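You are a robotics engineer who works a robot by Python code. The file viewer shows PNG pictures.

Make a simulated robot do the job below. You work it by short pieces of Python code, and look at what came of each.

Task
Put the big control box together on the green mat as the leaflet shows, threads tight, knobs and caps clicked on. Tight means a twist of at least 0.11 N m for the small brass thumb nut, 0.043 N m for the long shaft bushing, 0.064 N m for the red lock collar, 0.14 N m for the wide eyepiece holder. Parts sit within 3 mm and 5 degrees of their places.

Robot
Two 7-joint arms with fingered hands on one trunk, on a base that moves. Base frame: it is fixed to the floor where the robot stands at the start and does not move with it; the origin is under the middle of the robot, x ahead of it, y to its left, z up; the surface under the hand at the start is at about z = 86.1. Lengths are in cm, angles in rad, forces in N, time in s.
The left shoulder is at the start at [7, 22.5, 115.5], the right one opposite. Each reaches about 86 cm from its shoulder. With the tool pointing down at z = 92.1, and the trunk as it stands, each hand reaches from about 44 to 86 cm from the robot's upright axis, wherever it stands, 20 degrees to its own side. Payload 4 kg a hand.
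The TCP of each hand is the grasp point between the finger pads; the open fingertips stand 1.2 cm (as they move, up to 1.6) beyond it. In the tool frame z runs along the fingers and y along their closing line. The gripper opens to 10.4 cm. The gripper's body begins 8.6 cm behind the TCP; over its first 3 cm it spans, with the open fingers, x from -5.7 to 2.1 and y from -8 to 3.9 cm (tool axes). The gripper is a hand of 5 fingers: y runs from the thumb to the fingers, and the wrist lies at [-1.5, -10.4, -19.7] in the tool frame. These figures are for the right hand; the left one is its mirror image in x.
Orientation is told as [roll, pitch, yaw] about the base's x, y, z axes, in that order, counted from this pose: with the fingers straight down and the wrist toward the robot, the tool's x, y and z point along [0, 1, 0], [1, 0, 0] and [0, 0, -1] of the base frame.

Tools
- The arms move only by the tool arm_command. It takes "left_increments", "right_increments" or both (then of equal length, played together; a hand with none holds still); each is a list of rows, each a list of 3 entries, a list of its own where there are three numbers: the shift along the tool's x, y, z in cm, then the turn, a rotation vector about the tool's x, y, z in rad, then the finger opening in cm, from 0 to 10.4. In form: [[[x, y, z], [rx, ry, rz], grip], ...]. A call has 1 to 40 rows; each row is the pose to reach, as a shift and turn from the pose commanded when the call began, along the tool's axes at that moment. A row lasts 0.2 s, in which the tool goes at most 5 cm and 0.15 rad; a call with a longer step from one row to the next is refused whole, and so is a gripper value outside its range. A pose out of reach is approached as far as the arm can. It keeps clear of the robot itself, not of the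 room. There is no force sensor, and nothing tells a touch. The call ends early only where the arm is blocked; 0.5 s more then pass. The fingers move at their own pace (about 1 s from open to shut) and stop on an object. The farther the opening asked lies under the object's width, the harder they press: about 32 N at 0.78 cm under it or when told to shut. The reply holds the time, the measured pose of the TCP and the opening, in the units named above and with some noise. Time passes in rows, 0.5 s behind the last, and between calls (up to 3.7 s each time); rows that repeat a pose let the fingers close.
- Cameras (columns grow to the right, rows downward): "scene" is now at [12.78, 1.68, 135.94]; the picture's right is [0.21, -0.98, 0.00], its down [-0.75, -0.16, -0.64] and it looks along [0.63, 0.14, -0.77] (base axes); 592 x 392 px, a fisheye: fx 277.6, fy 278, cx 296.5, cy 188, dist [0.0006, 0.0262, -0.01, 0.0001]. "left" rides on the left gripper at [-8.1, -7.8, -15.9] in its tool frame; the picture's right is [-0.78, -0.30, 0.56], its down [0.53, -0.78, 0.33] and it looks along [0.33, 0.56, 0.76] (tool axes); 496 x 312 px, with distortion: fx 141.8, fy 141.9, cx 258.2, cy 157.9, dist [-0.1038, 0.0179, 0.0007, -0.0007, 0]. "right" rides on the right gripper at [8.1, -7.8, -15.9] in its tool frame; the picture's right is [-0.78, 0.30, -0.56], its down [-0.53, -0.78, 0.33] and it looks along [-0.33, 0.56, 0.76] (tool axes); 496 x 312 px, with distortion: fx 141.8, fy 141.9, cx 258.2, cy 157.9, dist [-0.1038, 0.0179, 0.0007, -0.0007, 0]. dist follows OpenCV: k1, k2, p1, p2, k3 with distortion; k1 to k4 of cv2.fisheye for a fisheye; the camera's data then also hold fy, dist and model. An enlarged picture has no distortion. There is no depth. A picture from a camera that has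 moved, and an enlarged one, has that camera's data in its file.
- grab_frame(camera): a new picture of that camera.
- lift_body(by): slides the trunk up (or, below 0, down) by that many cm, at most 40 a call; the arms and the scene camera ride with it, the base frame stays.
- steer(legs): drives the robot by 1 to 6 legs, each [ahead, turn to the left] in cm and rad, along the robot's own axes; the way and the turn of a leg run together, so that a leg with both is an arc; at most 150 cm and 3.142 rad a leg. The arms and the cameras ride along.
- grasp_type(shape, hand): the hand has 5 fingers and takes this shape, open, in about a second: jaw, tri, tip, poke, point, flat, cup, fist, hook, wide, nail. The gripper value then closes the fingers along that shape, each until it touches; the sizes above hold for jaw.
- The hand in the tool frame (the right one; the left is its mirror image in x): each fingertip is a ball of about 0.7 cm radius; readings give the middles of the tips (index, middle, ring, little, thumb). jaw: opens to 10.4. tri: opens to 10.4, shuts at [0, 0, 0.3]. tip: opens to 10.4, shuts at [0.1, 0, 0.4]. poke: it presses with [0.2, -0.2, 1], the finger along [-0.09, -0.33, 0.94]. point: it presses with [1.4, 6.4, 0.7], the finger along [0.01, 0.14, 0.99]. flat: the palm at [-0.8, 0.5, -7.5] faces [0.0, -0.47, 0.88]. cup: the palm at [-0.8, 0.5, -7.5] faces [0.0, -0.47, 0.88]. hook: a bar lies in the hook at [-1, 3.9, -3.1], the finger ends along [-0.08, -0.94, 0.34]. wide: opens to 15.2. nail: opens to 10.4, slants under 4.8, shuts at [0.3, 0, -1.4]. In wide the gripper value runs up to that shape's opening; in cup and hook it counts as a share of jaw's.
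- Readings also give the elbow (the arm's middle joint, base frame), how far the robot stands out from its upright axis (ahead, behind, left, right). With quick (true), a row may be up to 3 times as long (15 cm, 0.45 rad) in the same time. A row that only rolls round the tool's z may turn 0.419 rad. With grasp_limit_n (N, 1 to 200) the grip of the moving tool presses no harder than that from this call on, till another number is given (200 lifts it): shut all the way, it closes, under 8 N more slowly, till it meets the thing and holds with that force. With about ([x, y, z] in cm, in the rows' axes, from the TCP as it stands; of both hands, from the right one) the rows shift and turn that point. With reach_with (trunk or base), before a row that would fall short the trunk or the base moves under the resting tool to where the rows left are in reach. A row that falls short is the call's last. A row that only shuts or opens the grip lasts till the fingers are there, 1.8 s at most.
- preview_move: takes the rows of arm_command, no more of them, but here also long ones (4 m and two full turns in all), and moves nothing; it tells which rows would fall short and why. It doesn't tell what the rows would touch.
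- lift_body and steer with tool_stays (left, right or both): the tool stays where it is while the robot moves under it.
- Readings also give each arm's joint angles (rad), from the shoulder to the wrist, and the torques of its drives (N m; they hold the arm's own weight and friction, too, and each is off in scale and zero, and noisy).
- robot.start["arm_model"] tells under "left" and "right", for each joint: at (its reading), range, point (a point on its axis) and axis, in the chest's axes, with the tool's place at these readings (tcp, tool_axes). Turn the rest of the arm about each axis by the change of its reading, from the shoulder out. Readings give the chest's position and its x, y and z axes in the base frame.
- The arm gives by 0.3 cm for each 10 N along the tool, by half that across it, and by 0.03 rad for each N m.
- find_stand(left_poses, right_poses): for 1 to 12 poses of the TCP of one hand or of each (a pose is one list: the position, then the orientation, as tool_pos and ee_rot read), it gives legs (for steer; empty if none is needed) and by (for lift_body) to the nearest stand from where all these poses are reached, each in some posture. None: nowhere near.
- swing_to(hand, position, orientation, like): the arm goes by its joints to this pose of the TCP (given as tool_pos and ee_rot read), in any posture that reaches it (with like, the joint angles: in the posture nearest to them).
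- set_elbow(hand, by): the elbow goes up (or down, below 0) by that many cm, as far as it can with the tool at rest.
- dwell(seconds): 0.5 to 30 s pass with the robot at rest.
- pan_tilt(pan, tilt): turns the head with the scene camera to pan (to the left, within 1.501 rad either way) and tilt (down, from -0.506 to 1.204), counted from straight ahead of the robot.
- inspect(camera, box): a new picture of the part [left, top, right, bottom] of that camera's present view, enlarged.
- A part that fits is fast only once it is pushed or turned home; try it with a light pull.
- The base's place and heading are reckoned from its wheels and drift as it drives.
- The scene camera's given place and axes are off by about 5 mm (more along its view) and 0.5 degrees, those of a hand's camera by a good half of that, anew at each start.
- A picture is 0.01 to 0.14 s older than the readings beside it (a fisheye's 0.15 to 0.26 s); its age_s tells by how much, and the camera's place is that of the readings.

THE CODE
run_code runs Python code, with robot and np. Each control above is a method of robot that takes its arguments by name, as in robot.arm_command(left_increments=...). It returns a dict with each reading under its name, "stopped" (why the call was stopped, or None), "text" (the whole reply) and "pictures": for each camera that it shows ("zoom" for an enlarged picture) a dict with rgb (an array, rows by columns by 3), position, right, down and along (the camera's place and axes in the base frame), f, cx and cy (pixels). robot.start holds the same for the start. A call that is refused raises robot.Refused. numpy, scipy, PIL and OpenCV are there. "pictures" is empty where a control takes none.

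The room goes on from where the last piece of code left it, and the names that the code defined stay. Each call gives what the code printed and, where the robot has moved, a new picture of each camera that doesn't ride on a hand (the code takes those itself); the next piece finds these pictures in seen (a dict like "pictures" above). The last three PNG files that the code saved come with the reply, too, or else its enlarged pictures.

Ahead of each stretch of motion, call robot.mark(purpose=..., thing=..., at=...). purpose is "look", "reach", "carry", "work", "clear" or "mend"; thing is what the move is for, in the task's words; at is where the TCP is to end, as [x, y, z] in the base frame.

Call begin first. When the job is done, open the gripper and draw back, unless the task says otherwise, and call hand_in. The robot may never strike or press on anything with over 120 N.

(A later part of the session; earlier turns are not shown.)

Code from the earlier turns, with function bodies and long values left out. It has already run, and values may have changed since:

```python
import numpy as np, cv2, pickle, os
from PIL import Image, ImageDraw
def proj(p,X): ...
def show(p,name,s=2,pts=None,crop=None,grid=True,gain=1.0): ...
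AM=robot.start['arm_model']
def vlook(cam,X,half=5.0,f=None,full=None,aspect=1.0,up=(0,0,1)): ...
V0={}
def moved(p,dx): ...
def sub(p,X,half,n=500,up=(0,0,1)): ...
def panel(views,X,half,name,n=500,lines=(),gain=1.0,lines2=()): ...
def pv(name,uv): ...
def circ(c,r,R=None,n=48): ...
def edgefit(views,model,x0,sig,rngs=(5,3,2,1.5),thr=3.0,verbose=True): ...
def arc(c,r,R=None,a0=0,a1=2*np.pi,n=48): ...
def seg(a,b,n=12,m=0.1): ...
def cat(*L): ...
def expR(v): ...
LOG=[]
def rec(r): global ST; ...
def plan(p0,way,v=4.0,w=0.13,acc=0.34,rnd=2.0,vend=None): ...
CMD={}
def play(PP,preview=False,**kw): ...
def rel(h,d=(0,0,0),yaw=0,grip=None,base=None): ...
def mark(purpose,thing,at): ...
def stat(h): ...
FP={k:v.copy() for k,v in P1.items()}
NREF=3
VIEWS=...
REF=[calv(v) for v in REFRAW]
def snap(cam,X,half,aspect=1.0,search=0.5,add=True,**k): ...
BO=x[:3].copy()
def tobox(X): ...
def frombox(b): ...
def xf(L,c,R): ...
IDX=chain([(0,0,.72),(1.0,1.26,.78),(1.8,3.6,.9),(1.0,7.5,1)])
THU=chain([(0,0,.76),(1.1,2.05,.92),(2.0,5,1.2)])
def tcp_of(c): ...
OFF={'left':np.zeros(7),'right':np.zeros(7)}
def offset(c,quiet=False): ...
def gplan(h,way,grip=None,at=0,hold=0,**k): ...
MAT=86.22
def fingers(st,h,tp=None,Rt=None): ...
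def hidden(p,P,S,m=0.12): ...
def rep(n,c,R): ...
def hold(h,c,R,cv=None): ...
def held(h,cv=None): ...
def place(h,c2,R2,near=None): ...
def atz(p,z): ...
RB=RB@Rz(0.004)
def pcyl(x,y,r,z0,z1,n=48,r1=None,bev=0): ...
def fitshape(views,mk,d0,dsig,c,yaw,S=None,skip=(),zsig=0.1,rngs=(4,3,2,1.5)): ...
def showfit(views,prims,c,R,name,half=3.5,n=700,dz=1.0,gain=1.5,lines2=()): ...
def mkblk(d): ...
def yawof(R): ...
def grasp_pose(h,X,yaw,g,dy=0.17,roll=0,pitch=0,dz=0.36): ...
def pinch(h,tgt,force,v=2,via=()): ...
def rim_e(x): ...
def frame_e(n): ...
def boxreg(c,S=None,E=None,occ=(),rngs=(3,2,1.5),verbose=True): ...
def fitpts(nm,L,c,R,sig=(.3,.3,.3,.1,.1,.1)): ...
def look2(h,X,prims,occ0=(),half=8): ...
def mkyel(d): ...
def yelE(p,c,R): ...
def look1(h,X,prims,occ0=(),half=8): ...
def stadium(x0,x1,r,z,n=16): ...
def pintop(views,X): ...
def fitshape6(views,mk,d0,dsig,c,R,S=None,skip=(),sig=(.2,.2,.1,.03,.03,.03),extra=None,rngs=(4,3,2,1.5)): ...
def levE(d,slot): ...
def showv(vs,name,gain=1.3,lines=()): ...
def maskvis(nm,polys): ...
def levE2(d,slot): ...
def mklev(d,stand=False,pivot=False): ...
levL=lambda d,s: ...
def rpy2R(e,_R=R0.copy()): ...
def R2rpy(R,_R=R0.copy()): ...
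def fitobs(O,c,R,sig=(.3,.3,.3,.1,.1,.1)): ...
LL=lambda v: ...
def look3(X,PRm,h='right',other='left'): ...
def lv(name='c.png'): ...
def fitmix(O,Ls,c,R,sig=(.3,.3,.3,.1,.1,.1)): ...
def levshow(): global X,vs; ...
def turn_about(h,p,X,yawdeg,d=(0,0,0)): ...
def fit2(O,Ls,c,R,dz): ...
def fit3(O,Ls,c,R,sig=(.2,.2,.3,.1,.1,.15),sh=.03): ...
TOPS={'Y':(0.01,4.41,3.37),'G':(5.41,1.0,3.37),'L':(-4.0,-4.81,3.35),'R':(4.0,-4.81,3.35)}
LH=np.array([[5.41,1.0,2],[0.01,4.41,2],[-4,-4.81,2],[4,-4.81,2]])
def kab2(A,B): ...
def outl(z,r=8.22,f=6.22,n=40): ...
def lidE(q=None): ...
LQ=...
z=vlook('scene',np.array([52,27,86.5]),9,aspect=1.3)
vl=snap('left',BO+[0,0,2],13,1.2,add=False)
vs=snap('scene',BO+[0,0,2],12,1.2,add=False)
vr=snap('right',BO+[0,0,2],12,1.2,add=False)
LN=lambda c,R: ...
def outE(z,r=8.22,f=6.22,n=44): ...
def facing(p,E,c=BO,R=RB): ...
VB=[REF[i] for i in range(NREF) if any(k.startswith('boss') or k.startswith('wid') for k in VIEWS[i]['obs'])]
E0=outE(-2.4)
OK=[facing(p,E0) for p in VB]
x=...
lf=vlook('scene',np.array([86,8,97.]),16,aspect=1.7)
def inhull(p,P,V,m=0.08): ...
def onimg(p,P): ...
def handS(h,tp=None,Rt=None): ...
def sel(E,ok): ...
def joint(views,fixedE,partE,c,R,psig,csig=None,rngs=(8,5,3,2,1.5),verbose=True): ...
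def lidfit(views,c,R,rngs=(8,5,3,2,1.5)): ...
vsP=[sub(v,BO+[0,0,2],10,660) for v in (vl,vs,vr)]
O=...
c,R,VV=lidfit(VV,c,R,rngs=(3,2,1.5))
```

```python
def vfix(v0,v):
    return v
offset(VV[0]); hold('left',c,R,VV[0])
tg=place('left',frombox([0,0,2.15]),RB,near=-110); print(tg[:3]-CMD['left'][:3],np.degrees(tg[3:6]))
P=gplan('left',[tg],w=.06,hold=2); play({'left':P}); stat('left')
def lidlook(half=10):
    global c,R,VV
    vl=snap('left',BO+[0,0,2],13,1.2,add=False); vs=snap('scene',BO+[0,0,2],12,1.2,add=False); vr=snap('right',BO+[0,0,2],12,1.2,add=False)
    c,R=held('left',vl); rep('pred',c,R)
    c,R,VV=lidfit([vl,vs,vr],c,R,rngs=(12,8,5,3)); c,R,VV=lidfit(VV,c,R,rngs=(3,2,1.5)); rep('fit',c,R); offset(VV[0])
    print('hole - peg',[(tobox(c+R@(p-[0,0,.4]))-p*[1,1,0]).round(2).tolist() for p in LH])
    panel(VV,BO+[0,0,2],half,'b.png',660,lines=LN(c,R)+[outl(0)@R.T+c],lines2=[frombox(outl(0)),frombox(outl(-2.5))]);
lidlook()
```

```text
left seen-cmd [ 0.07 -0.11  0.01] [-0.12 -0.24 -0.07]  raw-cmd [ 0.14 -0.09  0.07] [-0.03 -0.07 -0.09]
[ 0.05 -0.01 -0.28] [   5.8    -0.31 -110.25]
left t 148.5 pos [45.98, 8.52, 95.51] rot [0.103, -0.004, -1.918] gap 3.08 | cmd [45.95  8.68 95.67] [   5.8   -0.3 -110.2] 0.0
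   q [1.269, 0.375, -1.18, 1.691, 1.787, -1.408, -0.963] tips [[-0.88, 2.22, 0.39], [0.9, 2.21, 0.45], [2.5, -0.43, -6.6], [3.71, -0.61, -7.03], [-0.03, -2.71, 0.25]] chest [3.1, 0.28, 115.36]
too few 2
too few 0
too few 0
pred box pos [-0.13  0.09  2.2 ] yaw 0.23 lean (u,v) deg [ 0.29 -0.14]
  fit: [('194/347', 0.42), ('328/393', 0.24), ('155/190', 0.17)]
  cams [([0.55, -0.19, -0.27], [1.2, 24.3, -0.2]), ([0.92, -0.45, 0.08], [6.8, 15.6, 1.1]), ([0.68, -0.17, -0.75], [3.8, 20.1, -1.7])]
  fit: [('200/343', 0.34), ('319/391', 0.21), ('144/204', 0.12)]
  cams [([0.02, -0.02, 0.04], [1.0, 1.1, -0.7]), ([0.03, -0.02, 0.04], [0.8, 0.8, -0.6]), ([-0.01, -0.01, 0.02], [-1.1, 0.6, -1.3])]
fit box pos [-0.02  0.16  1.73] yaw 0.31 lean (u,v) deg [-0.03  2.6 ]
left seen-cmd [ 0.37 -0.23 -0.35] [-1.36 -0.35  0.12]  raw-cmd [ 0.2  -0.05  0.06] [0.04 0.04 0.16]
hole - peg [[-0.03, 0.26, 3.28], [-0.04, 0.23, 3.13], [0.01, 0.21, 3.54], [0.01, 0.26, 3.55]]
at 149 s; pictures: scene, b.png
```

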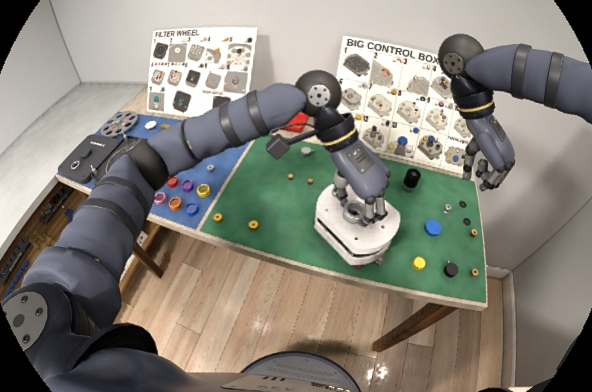

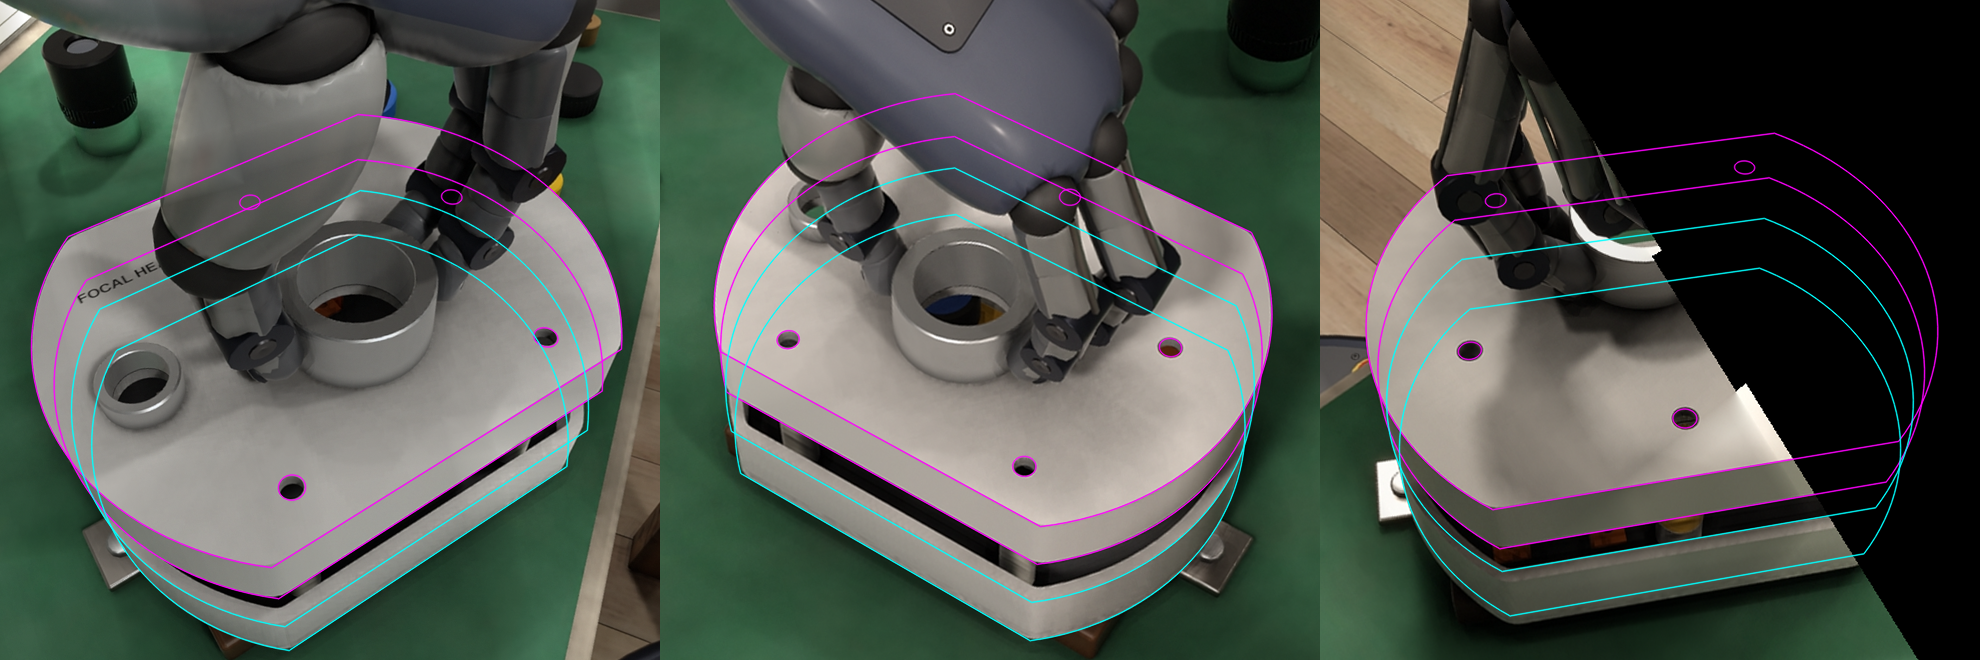

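```python
def lidsets(views,c,R):
    S=handS('left'); V=np.vstack([outl(0),outl(2)])@R.T+c; F=[];Pp=[]; Vb=pcyl(0,-1.6,2.04,2,4)@R.T+c
    for p in views:
        e1=outE(-2.5); e1=xf(sel(e1,facing(p,e1)),BO,RB); e2=outE(0); e2=xf(sel(e2,facing(p,e2)),BO,RB)
        e=cat(e1,e2); F.append(sel(e,~inhull(p,e[0],V,.25)&onimg(p,e[0])))
        e3=outE(0); e=cat(lidE(),sel(e3,facing(p,e3,c,R))); P=e[0]@R.T+c
        Pp.append(sel(e,~hidden(p,P,S)&onimg(p,P)&~((e[0][:,2]<3)&inhull(p,P,Vb))))
    return F,Pp
def lidlook(half=10,clicks=None):
    global c,R,VV,V0
    V0=[snap('left',BO+[0,0,2],13,1.2,add=False),snap('scene',BO+[0,0,2],12,1.2,add=False),snap('right',BO+[0,0,2],12,1.2,add=False)]
    c,R=held('left',V0[0]); rep('pred',c,R)
    F,Pp=lidsets(V0,c,R)
    _,_,VV=joint(V0,F,None,c,R,[1]*6,csig=[np.r_[[.05]*3,[.0005]*3]]*3,rngs=(5,3,2,1.5))
    for rg in ((14,9,6),(4,3,2)):
        F,Pp=lidsets(VV,c,R)
        x=edgefit(VV,lambda x,i,p:xf(Pp[i],c+x[:3],expR(x[3:])@R),np.zeros(6),(.2,.2,.2,.04,.04,.01),rngs=rg); c,R=c+x[:3],expR(x[3:])@R
    rep('fit0',c,R); F,Pp=lidsets(VV,c,R)
    c,R,VV=joint(VV,F,Pp,c,R,(.15,.15,.15,.02,.02,.01),csig=[np.r_[[.04]*3,[.0007]*3]]*3,rngs=(2.5,2,1.5)); rep('fit',c,R); offset(VV[0])
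    print('hole - peg',[(tobox(c+R@(p-[0,0,.4]))-p*[1,1,0]).round(2).tolist() for p in LH])
    panel(VV,BO+[0,0,2],half,'b.png',660,lines=LN(c,R)+[outl(0)@R.T+c],lines2=[frombox(outl(0)),frombox(outl(-2.5))]);
lidlook()
```

```text
too few 2
too few 0
too few 0
pred box pos [-0.13  0.1   2.2 ] yaw 0.23 lean (u,v) deg [ 0.29 -0.14]
  fit: [('63/94', 0.06), ('91/118', 0.08), ('44/52', 0.11)]
  cams [([-0.03, -0.16, -0.29], [-0.2, 0.0, 0.5]), ([0.01, -0.09, -0.0], [-0.1, -0.2, -0.1]), ([-0.03, 0.0, 0.01], [0.0, 0.1, -0.1])]
  fit: [('86/257', 1.26), ('196/278', 0.45), ('109/129', 0.28)]
  fit: [('93/259', 0.56), ('249/277', 0.23), ('123/129', 0.14)]
fit0 box pos [ 0.01 -0.    2.06] yaw 0.43 lean (u,v) deg [0.21 1.36]
  fit: [('208/353', 0.22), ('341/395', 0.17), ('168/180', 0.13)]
  cams [([-0.03, 0.03, 0.14], [-0.5, -0.0, 0.3]), ([-0.0, -0.01, -0.01], [0.2, -0.1, 0.2]), ([-0.0, -0.03, 0.0], [-0.2, 0.7, -1.5])]
fit box pos [ 0.02 -0.01  2.07] yaw 0.39 lean (u,v) deg [0.23 1.4 ]
left seen-cmd [ 0.14 -0.19 -0.08] [ 0.06 -0.    0.2 ]  raw-cmd [ 0.2  -0.05  0.06] [0.04 0.04 0.16]
hole - peg [[0.02, 0.07, 3.62], [-0.01, 0.03, 3.56], [0.06, 0.01, 3.8], [0.06, 0.06, 3.77]]
at 149 s; pictures: b.png
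```

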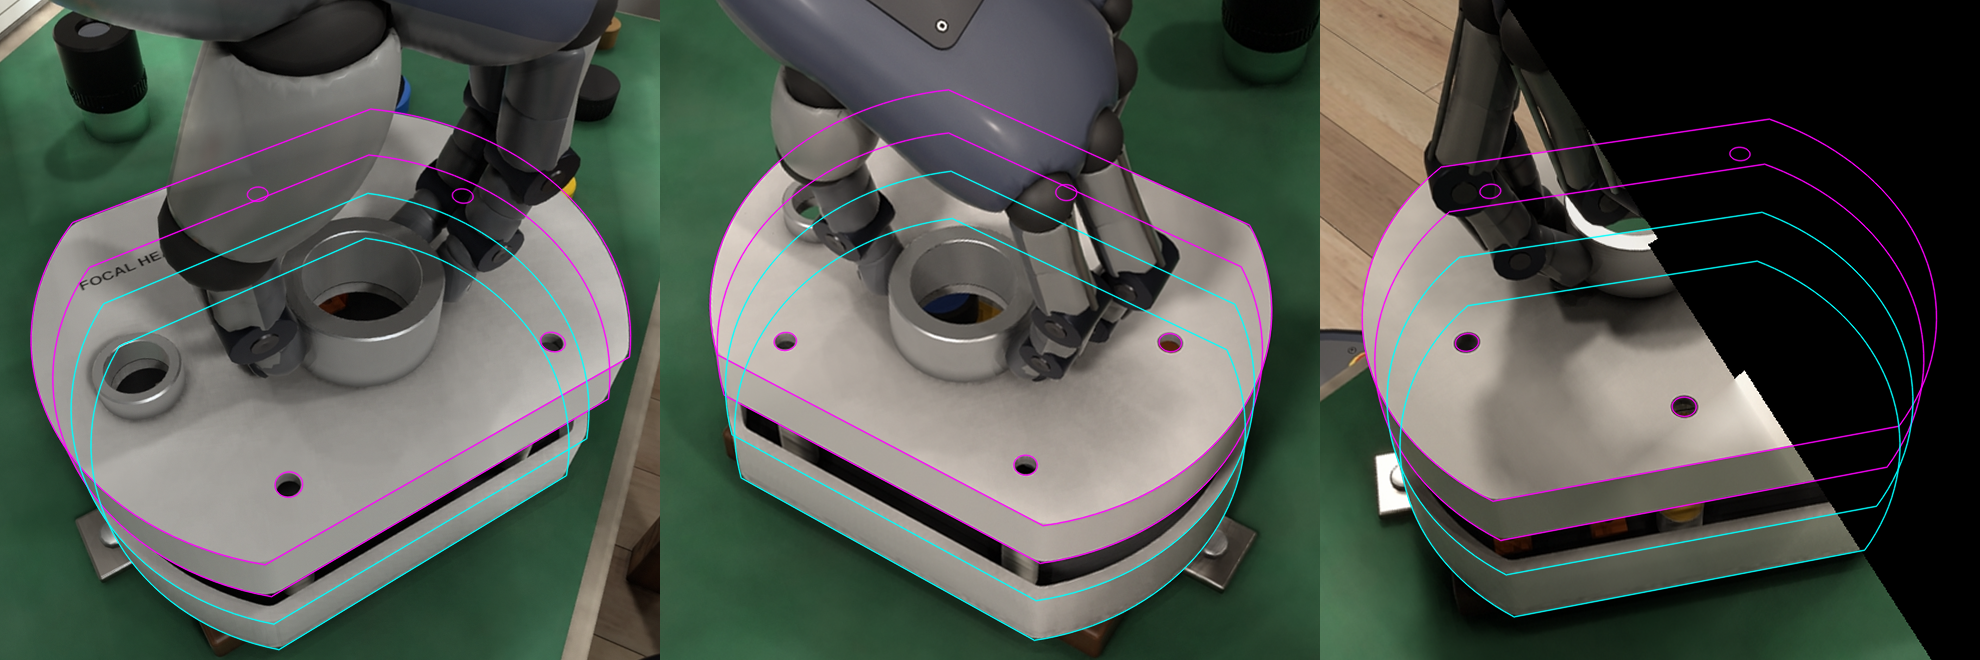

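```python
hold('left',c,R,VV[0])
t1=place('left',frombox([0,0.0,2.0]),RB,near=-110); print(t1[:3]-CMD['left'][:3],np.degrees(t1[3:6]))
t2=rel('left',(0,0,-.65),base=t1)
mark('work','lid',rel('left',(0,0,-2),base=t1))
play({'left':np.array([t1,t1*.7+t2*.3,t1*.3+t2*.7,t2,t2,t2])}); stat('left')
lidlook()
```

```text
[-0.05  0.07 -0.1 ] [   7.17   -0.67 -110.65]
left t 149.8 pos [45.95, 8.7, 94.92] rot [0.124, -0.009, -1.932] gap 3.08 | cmd [45.9   8.75 94.92] [   7.2   -0.7 -110.7] 0.0
   q [1.248, 0.387, -1.178, 1.702, 1.775, -1.393, -0.997] tips [[-0.88, 2.22, 0.39], [0.9, 2.21, 0.45], [2.5, -0.43, -6.6], [3.71, -0.61, -7.03], [-0.03, -2.71, 0.25]] chest [3.1, 0.27, 115.36]
left 4 features 0 near; dx [-0.18  0.22  0.06] mrad [-2.4  0.5  0.1] median px 0.18
too few 0
too few 0
pred box pos [-0.1  -0.16  1.5 ] yaw -0.5 lean (u,v) deg [-0.08  0.02]
  fit: [('53/90', 0.09), ('85/118', 0.08), ('40/51', 0.3)]
  cams [([0.11, -0.08, -0.01], [-0.1, -0.2, 0.2]), ([0.0, -0.08, -0.01], [-0.1, -0.2, -0.2]), ([0.14, 0.02, 0.0], [-0.1, 0.0, -0.4])]
  fit: [('98/260', 0.95), ('190/277', 0.53), ('43/141', 1.0)]
  fit: [('97/260', 0.41), ('215/273', 0.31), ('84/136', 0.57)]
fit0 box pos [-0.13  0.04  1.2 ] yaw 0.06 lean (u,v) deg [0.26 0.75]
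  fit: [('211/353', 0.16), ('329/390', 0.16), ('154/177', 0.18)]
  cams [([0.12, 0.09, -0.23], [-5.4, 3.2, -0.8]), ([0.08, 0.0, -0.18], [-0.0, -0.0, -0.0]), ([-0.03, -0.05, -0.19], [-0.1, 3.7, -2.5])]
fit box pos [-0.11  0.05  1.16] yaw -0.07 lean (u,v) deg [-0.13  0.64]
left seen-cmd [ 0.23 -0.09 -0.13] [-0.02 -0.44 -0.33]  raw-cmd [ 0.23 -0.2  -0.01] [ 0.01  0.06 -0.3 ]
hole - peg [[-0.11, 0.06, 2.76], [-0.11, 0.07, 2.71], [-0.12, 0.07, 2.8], [-0.12, 0.06, 2.82]]
at 150 s; pictures: scene, b.png
```

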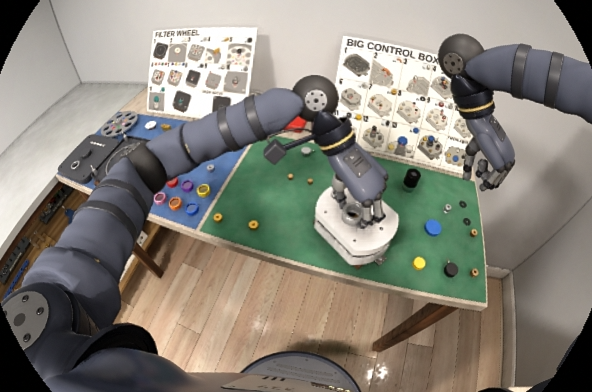

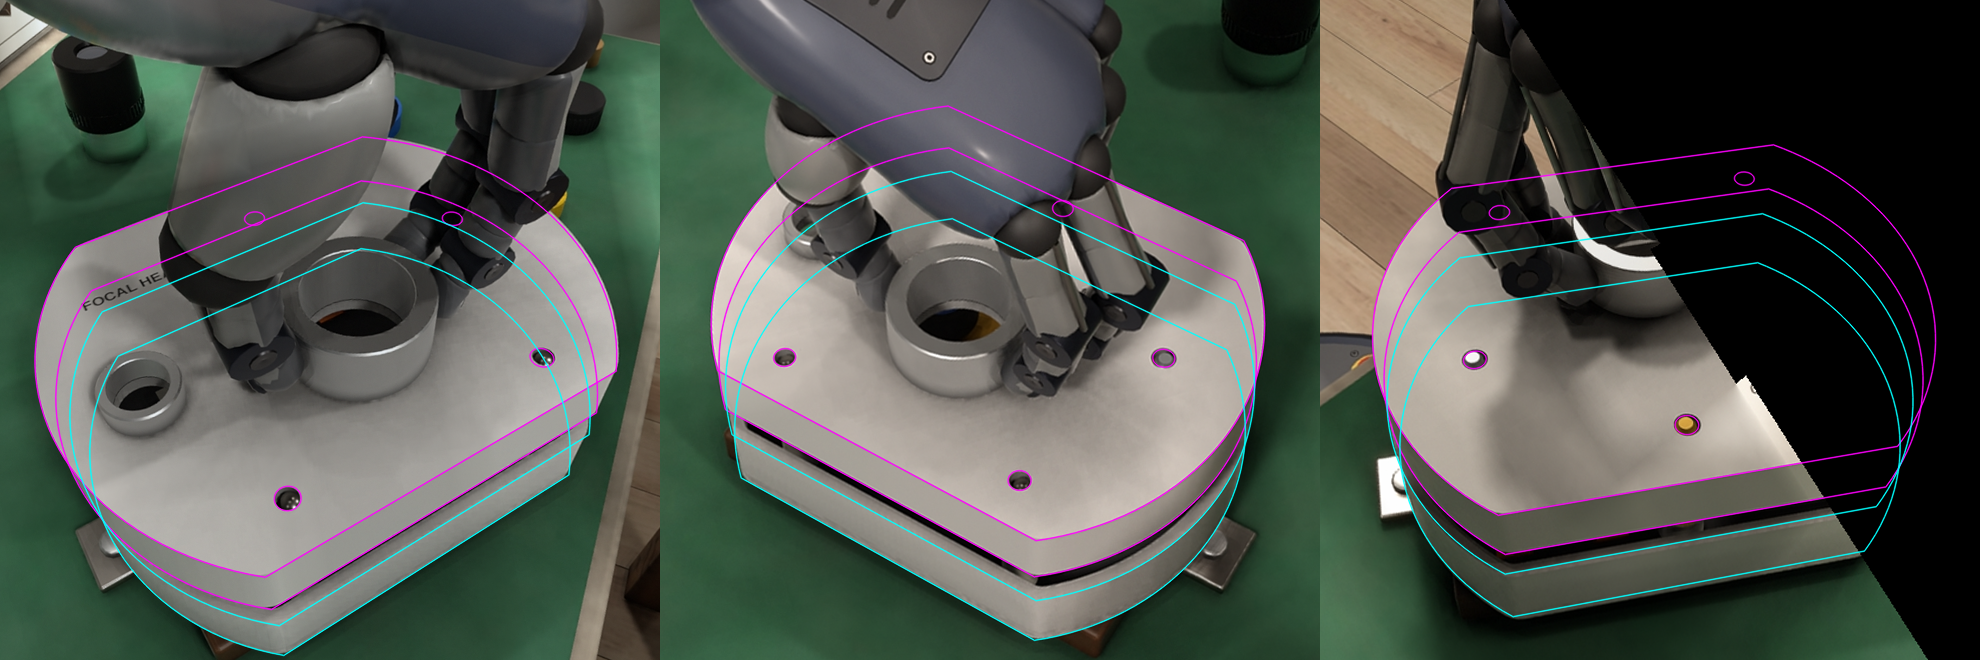

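```python
hold('left',frombox([0,0,1.33]),RB)
t2=rel('left',(0,0,-1.55))
play({'left':gplan('left',[t2],v=.5,hold=2)}); stat('left')
lidlook()
```

```text
left t 151.5 pos [45.86, 8.71, 93.56] rot [0.125, -0.011, -1.933] gap 3.06 | cmd [45.9   8.75 93.37] [   7.2   -0.7 -110.7] 0.0
   q [1.222, 0.393, -1.189, 1.7, 1.756, -1.377, -1.012] tips [[-0.89, 2.19, 0.42], [0.76, 2.19, 0.45], [2.5, -0.43, -6.6], [3.71, -0.61, -7.03], [-0.03, -2.71, 0.25]] chest [3.06, 0.26, 115.37]
left 3 features 0 near; dx [-0.08  0.09  0.05] mrad [ 1.3  0.2 -0.8] median px 0.1
too few 0
too few 0
pred box pos [-0.04 -0.06  0.1 ] yaw 0.13 lean (u,v) deg [ 0.31 -0.01]
  fit: [('49/49', 0.12), ('58/59', 0.05), ('5/5', 0.06)]
  cams [([-0.03, -0.04, -0.0], [-0.1, 0.1, 0.2]), ([0.01, -0.08, 0.01], [-0.1, -0.1, -0.2]), ([-0.03, 0.01, 0.01], [0.0, 0.1, 0.0])]
  fit: [('117/253', 0.57), ('167/268', 0.27), ('98/146', 0.31)]
  fit: [('116/255', 0.44), ('176/271', 0.24), ('111/146', 0.22)]
fit0 box pos [-0.07 -0.03  0.  ] yaw -0.11 lean (u,v) deg [-0.03  0.01]
  fit: [('176/303', 0.24), ('238/330', 0.13), ('118/151', 0.14)]
  cams [([-0.01, -0.02, -0.02], [0.2, -0.0, 0.9]), ([-0.01, 0.01, 0.04], [0.2, 0.2, -0.4]), ([-0.03, -0.11, 0.08], [-0.2, 0.0, -5.2])]
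fit box pos [-0.07 -0.03  0.01] yaw -0.29 lean (u,v) deg [-0.1  -0.03]
left seen-cmd [ 0.16 -0.09  0.17] [ 0.01 -0.12 -0.14]  raw-cmd [ 0.28 -0.14  0.16] [ 0.05 -0.19 -0.15]
hole - peg [[-0.07, -0.06, 1.62], [-0.05, -0.03, 1.61], [-0.1, -0.01, 1.6], [-0.1, -0.05, 1.61]]
at 152 s; pictures: scene, b.png
```

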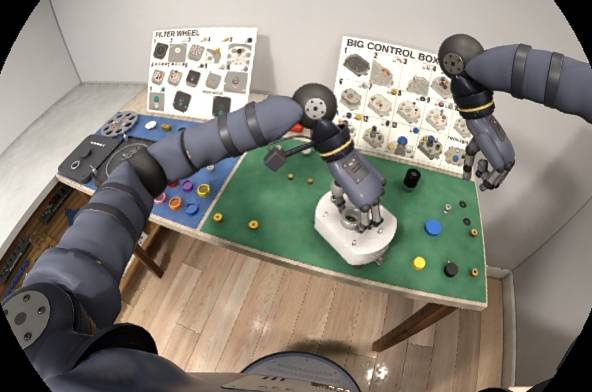

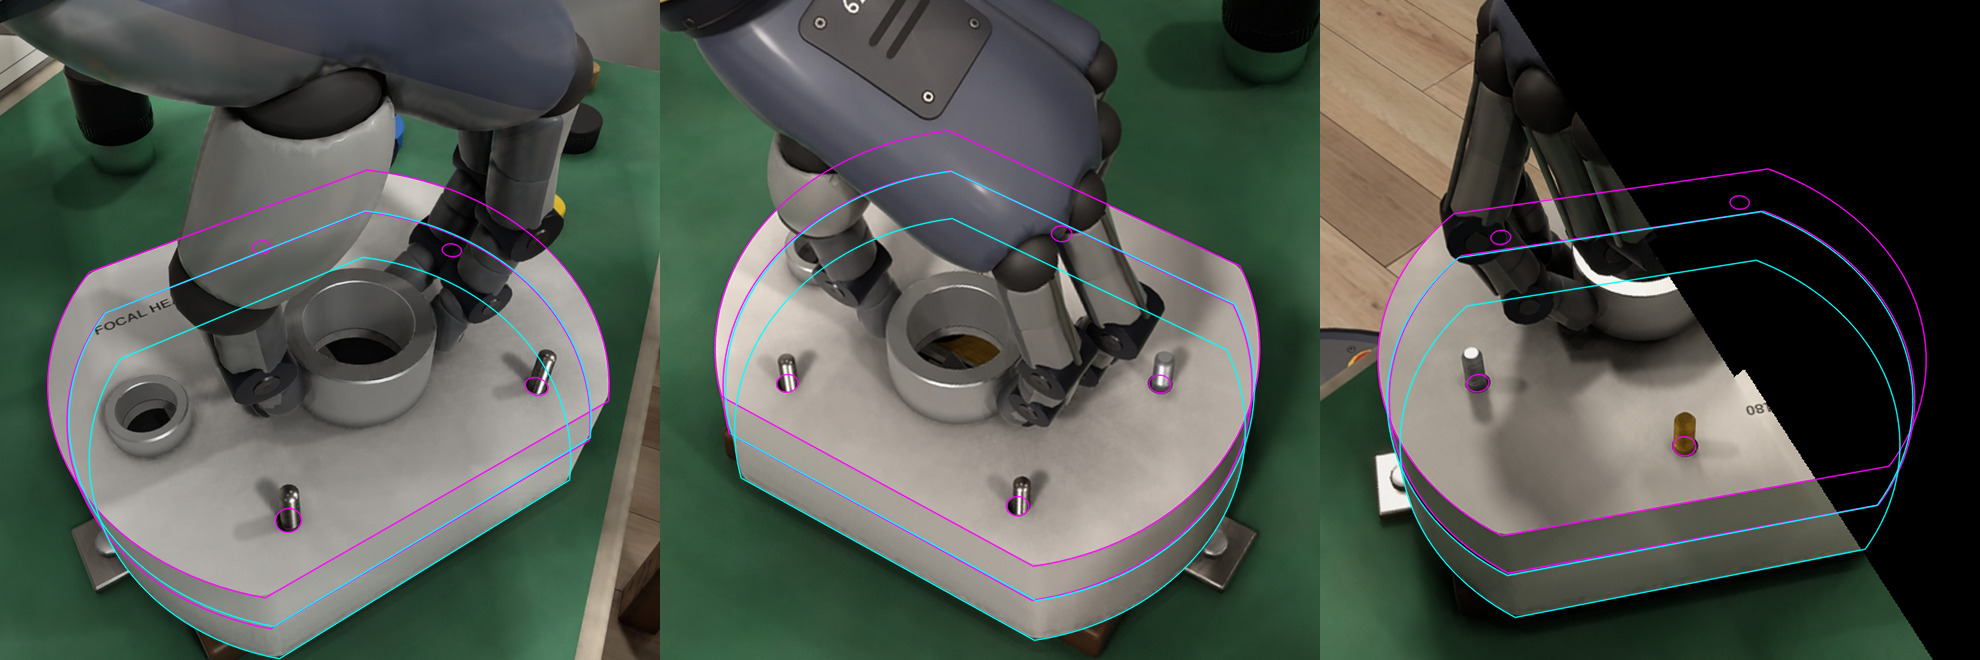

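```python
print(IDX,THU)
print([k for k in ST if 'left' in k])
tk=[k for k in ST if 'left' in k and 'torq' in k][0]
for s in LOG[-22:]: print(s['time_s'],s[tk],s[tk.replace('left','right')])
print(FP['nut1'],FP['nut2'])
print(AM['left']['range'])
```

```text
[[0.   0.   0.72]
 [0.2  0.25 0.73]
 [0.4  0.5  0.74]
 [0.6  0.76 0.76]
 [0.8  1.01 0.77]
 [1.   1.26 0.78]
 [1.   1.26 0.78]
 [1.16 1.73 0.8 ]
 [1.32 2.2  0.83]
 [1.48 2.66 0.85]
 [1.64 3.13 0.88]
 [1.8  3.6  0.9 ]
 [1.8  3.6  0.9 ]
 [1.64 4.38 0.92]
 [1.48 5.16 0.94]
 [1.32 5.94 0.96]
 [1.16 6.72 0.98]
 [1.   7.5  1.  ]] [[0.   0.   0.76]
 [0.22 0.41 0.79]
 [0.44 0.82 0.82]
 [0.66 1.23 0.86]
 [0.88 1.64 0.89]
 [1.1  2.05 0.92]
 [1.1  2.05 0.92]
 [1.28 2.64 0.98]
 [1.46 3.23 1.03]
 [1.64 3.82 1.09]
 [1.82 4.41 1.14]
 [2.   5.   1.2 ]]
['left_tool_pos', 'left_ee_rot', 'left_finger_gap', 'left_shape', 'left_fingertips', 'left_joint angles', 'left_joint torques', 'left_elbow', "left joints allow a turn about the tool's z of", 'trunk travel left (down, up)']
118.1 [20.72, 0.62, 9.99, 0.08, -0.73, 0.16, 0.09] [14.59, -0.96, 4.66, 0.25, 0.21, 0.78, 0.15]
119.2 [20.47, 0.56, 9.95, 0.24, -0.72, 0.18, 0.07] [14.37, -1.18, 3.99, 0.16, 0.25, 0.68, 0.18]
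120.5 [21.0, 0.59, 9.97, 0.26, -0.69, 0.19, 0.07] [12.01, -2.56, 3.56, 0.78, 0.48, 0.28, 0.07]
121.1 [21.71, 0.25, 10.15, 0.06, -0.7, 0.16, 0.05] [14.64, -1.41, 4.57, -0.08, 0.17, 0.88, 0.16]
121.9 [20.55, 0.41, 10.09, 0.11, -0.7, 0.22, 0.05] [14.8, -1.18, 4.39, 0.14, 0.17, 0.83, 0.09]
122.8 [20.35, 0.81, 9.91, 0.25, -0.74, 0.22, 0.07] [14.27, -1.29, 4.31, 0.45, 0.25, 0.55, 0.14]
124.0 [20.39, 0.6, 9.99, 0.22, -0.73, 0.2, 0.07] [14.26, -1.48, 4.24, 0.48, 0.52, 0.68, 0.16]
125.2 [21.05, 0.49, 10.03, 0.07, -0.67, 0.2, 0.06] [14.21, -1.98, 4.09, 0.26, 0.34, 0.79, 0.18]
126.3 [20.52, 0.73, 10.06, 0.26, -0.72, 0.19, 0.06] [13.27, -1.5, 3.86, 0.54, 0.64, 0.73, 0.1]
127.2 [21.4, 0.91, 10.27, 0.21, -0.66, 0.15, 0.03] [13.89, -1.97, 4.63, 0.95, 0.77, 0.78, 0.03]
130.0 [21.07, 0.55, 10.16, 0.27, -0.7, 0.19, 0.05] [14.25, -1.82, 4.92, -0.01, 0.22, 0.81, 0.15]
131.4 [21.01, 0.61, 9.99, 0.16, -0.69, 0.17, 0.04] [14.03, -1.87, 4.67, 0.16, 0.29, 0.9, 0.13]
132.7 [20.73, 0.51, 10.07, 0.28, -0.72, 0.18, 0.07] [14.02, -1.55, 4.45, 0.24, 0.2, 0.88, 0.16]
133.8 [20.6, 0.71, 10.02, 0.13, -0.69, 0.21, 0.06] [13.88, -1.42, 4.13, 0.48, 0.15, 0.81, 0.21]
134.7 [20.85, 0.57, 10.08, 0.29, -0.69, 0.19, 0.07] [14.41, -1.7, 4.39, 0.4, 0.16, 0.72, 0.17]
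138.0 [21.48, 0.15, 9.92, 0.14, -0.74, 0.17, 0.05] [12.69, -3.13, 5.01, -0.8, 0.12, 0.71, 0.14]
138.9 [20.83, 0.48, 9.95, 0.19, -0.78, 0.22, 0.08] [12.84, -3.72, 4.82, -0.63, 0.01, 0.75, 0.18]
142.0 [19.86, 1.21, 9.47, 2.66, -0.4, 0.07, 0.03] [13.06, -3.32, 4.72, -0.54, 0.01, 0.78, 0.19]
147.2 [25.01, -0.05, 11.9, 2.63, 0.98, 0.39, 0.11] [12.88, -3.52, 4.58, -0.38, 0.04, 0.73, 0.2]
148.5 [24.65, -0.79, 12.19, 1.99, 0.98, 0.41, 0.03] [13.02, -3.4, 4.68, -0.7, 0.02, 0.74, 0.2]
149.8 [24.91, -0.5, 12.14, 2.39, 0.84, 0.45, 0.04] [12.88, -3.86, 4.82, -0.61, 0.04, 0.73, 0.18]
151.5 [22.65, -0.27, 9.32, 2.25, 0.34, 0.04, 0.02] [12.67, -3.36, 4.75, -0.6, 0.04, 0.76, 0.18]
[37.01 35.58 87.47] [39.2  27.37 87.48]
[[-1.15192, 2.96706], [-0.40143, 2.56563], [-2.56563, 2.56563], [0.03491, 2.51327], [-2.86234, 2.86234], [-2.00713, 2.00713], [-3.00197, 3.00197]]
at 152 s; pictures: none, as the robot has not moved
```

```python
def sdcyl(P,x,y,r,z1):
    dr=np.hypot(P[:,0]-x,P[:,1]-y)-r; dz=P[:,2]-z1
    return np.where((dr>0)&(dz>0),np.hypot(dr,dz),np.maximum(dr,dz))
def hand_spheres(h,r,op=0.0,shape='tri'):
    """spheres in tool axes, with the gripped axis at the origin and the tips at z=0"""
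    s=1 if h=='right' else -1; d=r+.72-.15; o=[]
    xs=(.9,-.88) if shape=='tri' else (0.,)
    for x in xs:
        y=np.sqrt(max(d*d-x*x,.4))+op; o.append(np.c_[0*IDX[:,0]+x*s,y+IDX[:,0],-IDX[:,1],IDX[:,2]])
    o.append(np.c_[0*THU[:,0],-d-op-THU[:,0],-THU[:,1],THU[:,2]])
    o.append(np.array([[-3*s,2.2,-3.9,.8],[-4.3*s,1.1,-4.8,.8],[-2.7*s,-.3,-4.3,.8],[-3.9*s,-.9,-5.0,.8]]))
    if shape!='tri': o.append(np.array([[-1.3*s,3.1,-3.3,.8],[-1*s,.3,-3.8,.8]]))
    return np.vstack(o)
def clear_map(h,uv,z,r,obs,op=0,pitch=0,roll=0,shape='tri',yaws=np.arange(-200,101,10)):
    Sx=hand_spheres(h,r,op,shape); out=[]
    for y in yaws:
        Rt=rpy2R(np.radians([roll,pitch,y])); P=Sx[:,:3]@(RB.T@Rt).T+[uv[0],uv[1],z]
        out.append(min((sdcyl(P,*o)-Sx[:,3]).min() for o in obs))
    return np.array(out)
OB=[(0,-1.6,2.04,4.0),(-5.8,-.42,1.05,2.8)]
np.set_printoptions(linewidth=250)
print('yaw      ',' '.join('%4d'%y for y in np.arange(-200,101,10)))
for nm,uv in (('L',(-4,-4.81)),('R',(4,-4.81))):
  for z,op,pt in ((2.95,0,0),(2.95,.4,0),(3.15,0,0),(3.15,.4,0),(3.05,0,-10),(3.05,.4,-10),(3.05,0,10)):
    print(nm,z,op,pt,' '.join('%4.1f'%v for v in np.minimum(clear_map('left',uv,z,.98,OB,op,pt),1)))
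```

```text
yaw       -200 -190 -180 -170 -160 -150 -140 -130 -120 -110 -100  -90  -80  -70  -60  -50  -40  -30  -20  -10    0   10   20   30   40   50   60   70   80   90  100
L 2.95 0 0  1.0  1.0  1.0  1.0  1.0  1.0  0.9  0.5  0.2  0.0 -0.1 -0.1  0.1  0.1 -0.1 -0.1  0.1  0.3  0.6  1.0  1.0  1.0  1.0  1.0  1.0  1.0  0.9  0.6  0.3  0.1  0.0
L 2.95 0.4 0  1.0  0.8  0.8  0.9  1.0  1.0  0.9  0.5  0.1 -0.3 -0.4 -0.4 -0.3 -0.3 -0.4 -0.4 -0.2  0.2  0.6  0.9  1.0  0.8  0.8  0.9  1.0  1.0  0.8  0.4  0.0 -0.2 -0.3
L 3.15 0 0  1.0  1.0  1.0  1.0  1.0  1.0  0.9  0.6  0.3  0.1 -0.0  0.0  0.2  0.1  0.0  0.0  0.1  0.4  0.7  1.0  1.0  1.0  1.0  1.0  1.0  1.0  1.0  0.7  0.4  0.2  0.1
L 3.15 0.4 0  1.0  0.9  0.9  1.0  1.0  1.0  0.9  0.5  0.1 -0.1 -0.3 -0.3 -0.2 -0.2 -0.3 -0.2 -0.1  0.2  0.6  1.0  1.0  1.0  0.9  1.0  1.0  1.0  0.8  0.4  0.1 -0.1 -0.2
L 3.05 0 -10  1.0  0.9  0.8  0.9  1.0  1.0  1.0  0.7  0.5  0.4  0.3  0.4  0.5  0.5  0.4  0.3  0.4  0.5  0.8  1.0  1.0  1.0  1.0  1.0  1.0  1.0  0.8  0.3 -0.0 -0.3 -0.4
L 3.05 0.4 -10  0.7  0.5  0.5  0.6  0.9  1.0  0.9  0.6  0.3  0.1  0.0  0.1  0.2  0.2  0.1  0.1  0.2  0.4  0.7  1.0  1.0  1.0  1.0  1.0  1.0  1.0  0.7  0.2 -0.3 -0.6 -0.7
L 3.05 0 10  1.0  1.0  1.0  1.0  1.0  1.0  0.9  0.5  0.1 -0.2 -0.4 -0.4 -0.2 -0.3 -0.4 -0.3 -0.2  0.2  0.6  0.9  0.9  0.8  0.8  0.9  1.0  1.0  1.0  0.9  0.7  0.5  0.4
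R 2.95 0 0  1.0  0.7  0.3  0.1  0.0  0.0  0.1  0.3  0.6  1.0  1.0  1.0  1.0  1.0  1.0  1.0  1.0  0.6  0.3  0.0 -0.1 -0.1  0.1  0.1 -0.1 -0.1  0.0  0.2  0.5  0.9  1.0
R 2.95 0.4 0  0.9  0.5  0.1 -0.2 -0.3 -0.3 -0.2  0.1  0.4  0.8  1.0  1.0  1.0  1.0  1.0  1.0  1.0  0.6  0.1 -0.2 -0.4 -0.4 -0.3 -0.3 -0.4 -0.4 -0.2  0.1  0.5  0.9  1.0
R 3.15 0 0  1.0  0.7  0.4  0.2  0.1  0.1  0.2  0.4  0.7  1.0  1.0  1.0  1.0  1.0  1.0  1.0  1.0  0.7  0.3  0.1  0.0  0.0  0.1  0.2  0.0 -0.0  0.1  0.3  0.6  0.9  1.0
R 3.15 0.4 0  0.9  0.5  0.2 -0.1 -0.2 -0.2 -0.1  0.1  0.5  0.9  1.0  1.0  1.0  1.0  1.0  1.0  1.0  0.6  0.2 -0.1 -0.3 -0.3 -0.2 -0.2 -0.3 -0.3 -0.1  0.1  0.5  0.9  1.0
R 3.05 0 -10  0.9  0.4  0.0 -0.2 -0.4 -0.4 -0.3 -0.0  0.3  0.8  1.0  1.0  1.0  1.0  1.0  1.0  1.0  0.8  0.5  0.4  0.3  0.4  0.5  0.5  0.4  0.3  0.4  0.5  0.7  1.0  1.0
R 3.05 0.4 -10  0.8  0.3 -0.2 -0.5 -0.7 -0.7 -0.6 -0.3  0.2  0.7  1.0  1.0  1.0  1.0  1.0  1.0  1.0  0.7  0.4  0.2  0.1  0.1  0.2  0.2  0.1  0.1  0.1  0.3  0.6  0.9  1.0
R 3.05 0 10  1.0  0.9  0.7  0.5  0.5  0.4  0.5  0.7  0.9  1.0  1.0  1.0  1.0  1.0  1.0  1.0  1.0  0.6  0.1 -0.2 -0.4 -0.4 -0.3 -0.2 -0.4 -0.4 -0.2  0.1  0.5  0.9  1.0
at 152 s; pictures: none, as the robot has not moved
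```

```python
OFF['left']=np.array([.15,-.13,-.05,0,0,0,0])
N2=FP['nut2'].copy()
g=grasp_pose('left',N2-[0,0,.42],-30,3.3,dy=0.0,pitch=-5); print(g)
p=CMD['left'].copy(); p[6]=5.4
up=atz(p,98.0)
P1=plan(p,[up,atz(g,96),g],rnd=2.5); P1[:,6]=5.4; P1[6:,6]=3.3
print(play({'left':P1},preview=True))
mark('clear','lid',up); play({'left':np.vstack([p,P1[:3]])})
mark('reach','thumb nut',g); play({'left':np.vstack([P1[3:],P1[-1]])}); stat('left')
vl=snap('left',N2,7,1.2,add=False); offset(vl); tp,Rt=tcp_of(vl); print('nut in tool',Rt.T@(N2-[0,0,.42]-tp))
vs=snap('scene',N2,7,1.2,add=False)
panel([vl,vs],N2,3.5,'b.png',700,lines=[circ(N2,.98),circ(N2,.29)]);
```

```text
[39.04 27.55 87.47  0.   -0.09 -0.52  3.3 ]
every row is in reach
left fingertips at the last pose, as now bent (base frame): [[40.5, 25.6, 87.3], [41.4, 27.1, 87.2], [39.5, 30.2, 94.0], [39.9, 31.3, 94.4], [36.7, 28.8, 86.9]]
left t 157.2 pos [39.13, 27.48, 87.68] rot [-0.001, -0.088, -0.528] gap 3.31 | cmd [39.04 27.55 87.47] [  0.  -5. -30.] 3.3
   q [0.895, 1.211, -1.169, 2.325, 1.0, -0.853, 0.37] tips [[-0.97, 2.41, 0.36], [0.88, 2.3, 0.43], [2.45, -0.63, -5.5], [3.59, -0.79, -6.03], [-0.01, -2.42, 0.32]] chest [3.05, 0.28, 115.32]
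too few 1
left seen-cmd [ 0.26 -0.11  0.15] [ 0.07 -0.1  -0.34]  raw-cmd [ 0.26 -0.11  0.15] [ 0.07 -0.1  -0.34]
nut in tool [-0.12 -0.1   0.55]
too few 1
at 157 s; pictures: scene, b.png
```

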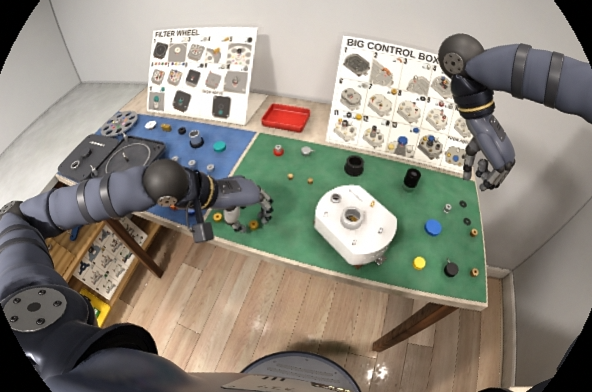

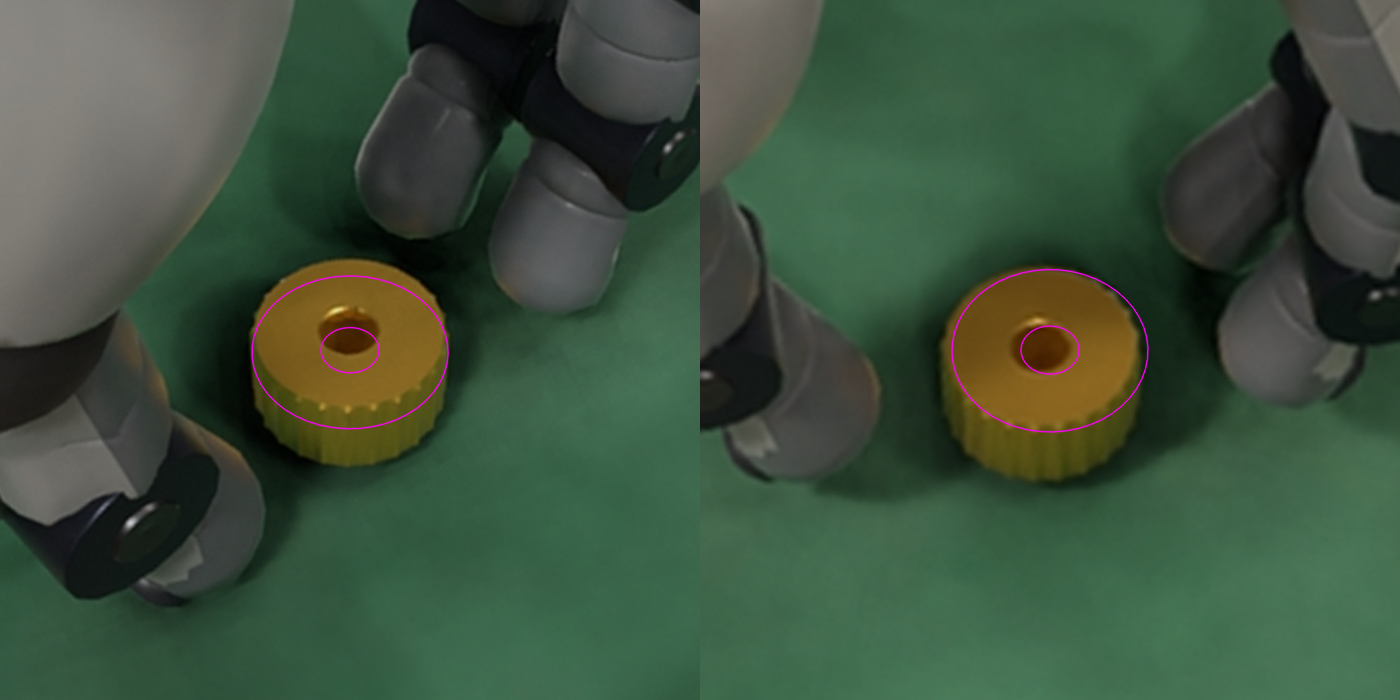

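```python
vs=snap('scene',BO+[2,6,0],24,1.4,add=False); vr=snap('right',BO+[0,0,2],12,1.2,add=False)
def refsets(views,c,R,S=None,extra=()):
    F=[];Pp=[]; Vb=pcyl(0,-1.6,2.04,2,4)@R.T+c
    for p in views:
        e1=outE(-2.5); e=xf(sel(e1,facing(p,e1)),BO,RB); F.append(sel(e,onimg(p,e[0])))
        e=lidE(); e=sel(e,np.min([np.linalg.norm(e[0]-q,axis=1) for q in LH],0)>.5); P=e[0]@R.T+c
        ok=onimg(p,P)&~((e[0][:,2]<3)&inhull(p,P,Vb))
        if S is not None: ok&=~hidden(p,P,S)
        Pp.append(sel(e,ok))
    return F,Pp
F,Pp=refsets([vs,vr],BO,RB)
cLid,RLid,(vs,vr)=joint([vs,vr],F,Pp,BO,RB,(.05,.05,.02,.001,.001,.004),csig=[np.r_[[.02]*3,[.0003]*3],np.r_[[.1]*3,[.001]*3]],rngs=(4,3,2,1.5)); rep('lid',cLid,RLid)
rows=[panel([vs,vr],frombox(p)-[0,0,.6],1.3,None,420,gain=1.3,lines=[circ(frombox(p),.2 if k in 'YG' else .15),circ(frombox(np.r_[p[:2],2]),.3)]) for k,p in TOPS.items()]
Image.fromarray(np.vstack([np.hstack(rows[:2]),np.hstack(rows[2:])])).save('b.png')
panel([vs],FP['nut1']-[0,0,.6],2,'c.png',500,gain=1.8,lines=[circ(FP['nut1'],.98),circ(np.r_[FP['nut1'][:2],MAT],.98)]);
```

```text
scene 45 features 7 near; dx [ 0.08 -0.04 -0.02] mrad [-0.4  0.7 -0.5] median px 0.11
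too few 0
  fit: [('290/323', 0.11), ('131/132', 0.13)]
  cams [([-0.0, -0.0, -0.0], [-0.0, 0.1, -0.0]), ([-0.06, -0.01, 0.02], [-0.1, -1.1, -0.1])]
lid box pos [-0.07 -0.04  0.02] yaw -0.17 lean (u,v) deg [-0.05  0.09]
at 157 s; pictures: b.png, c.png
```

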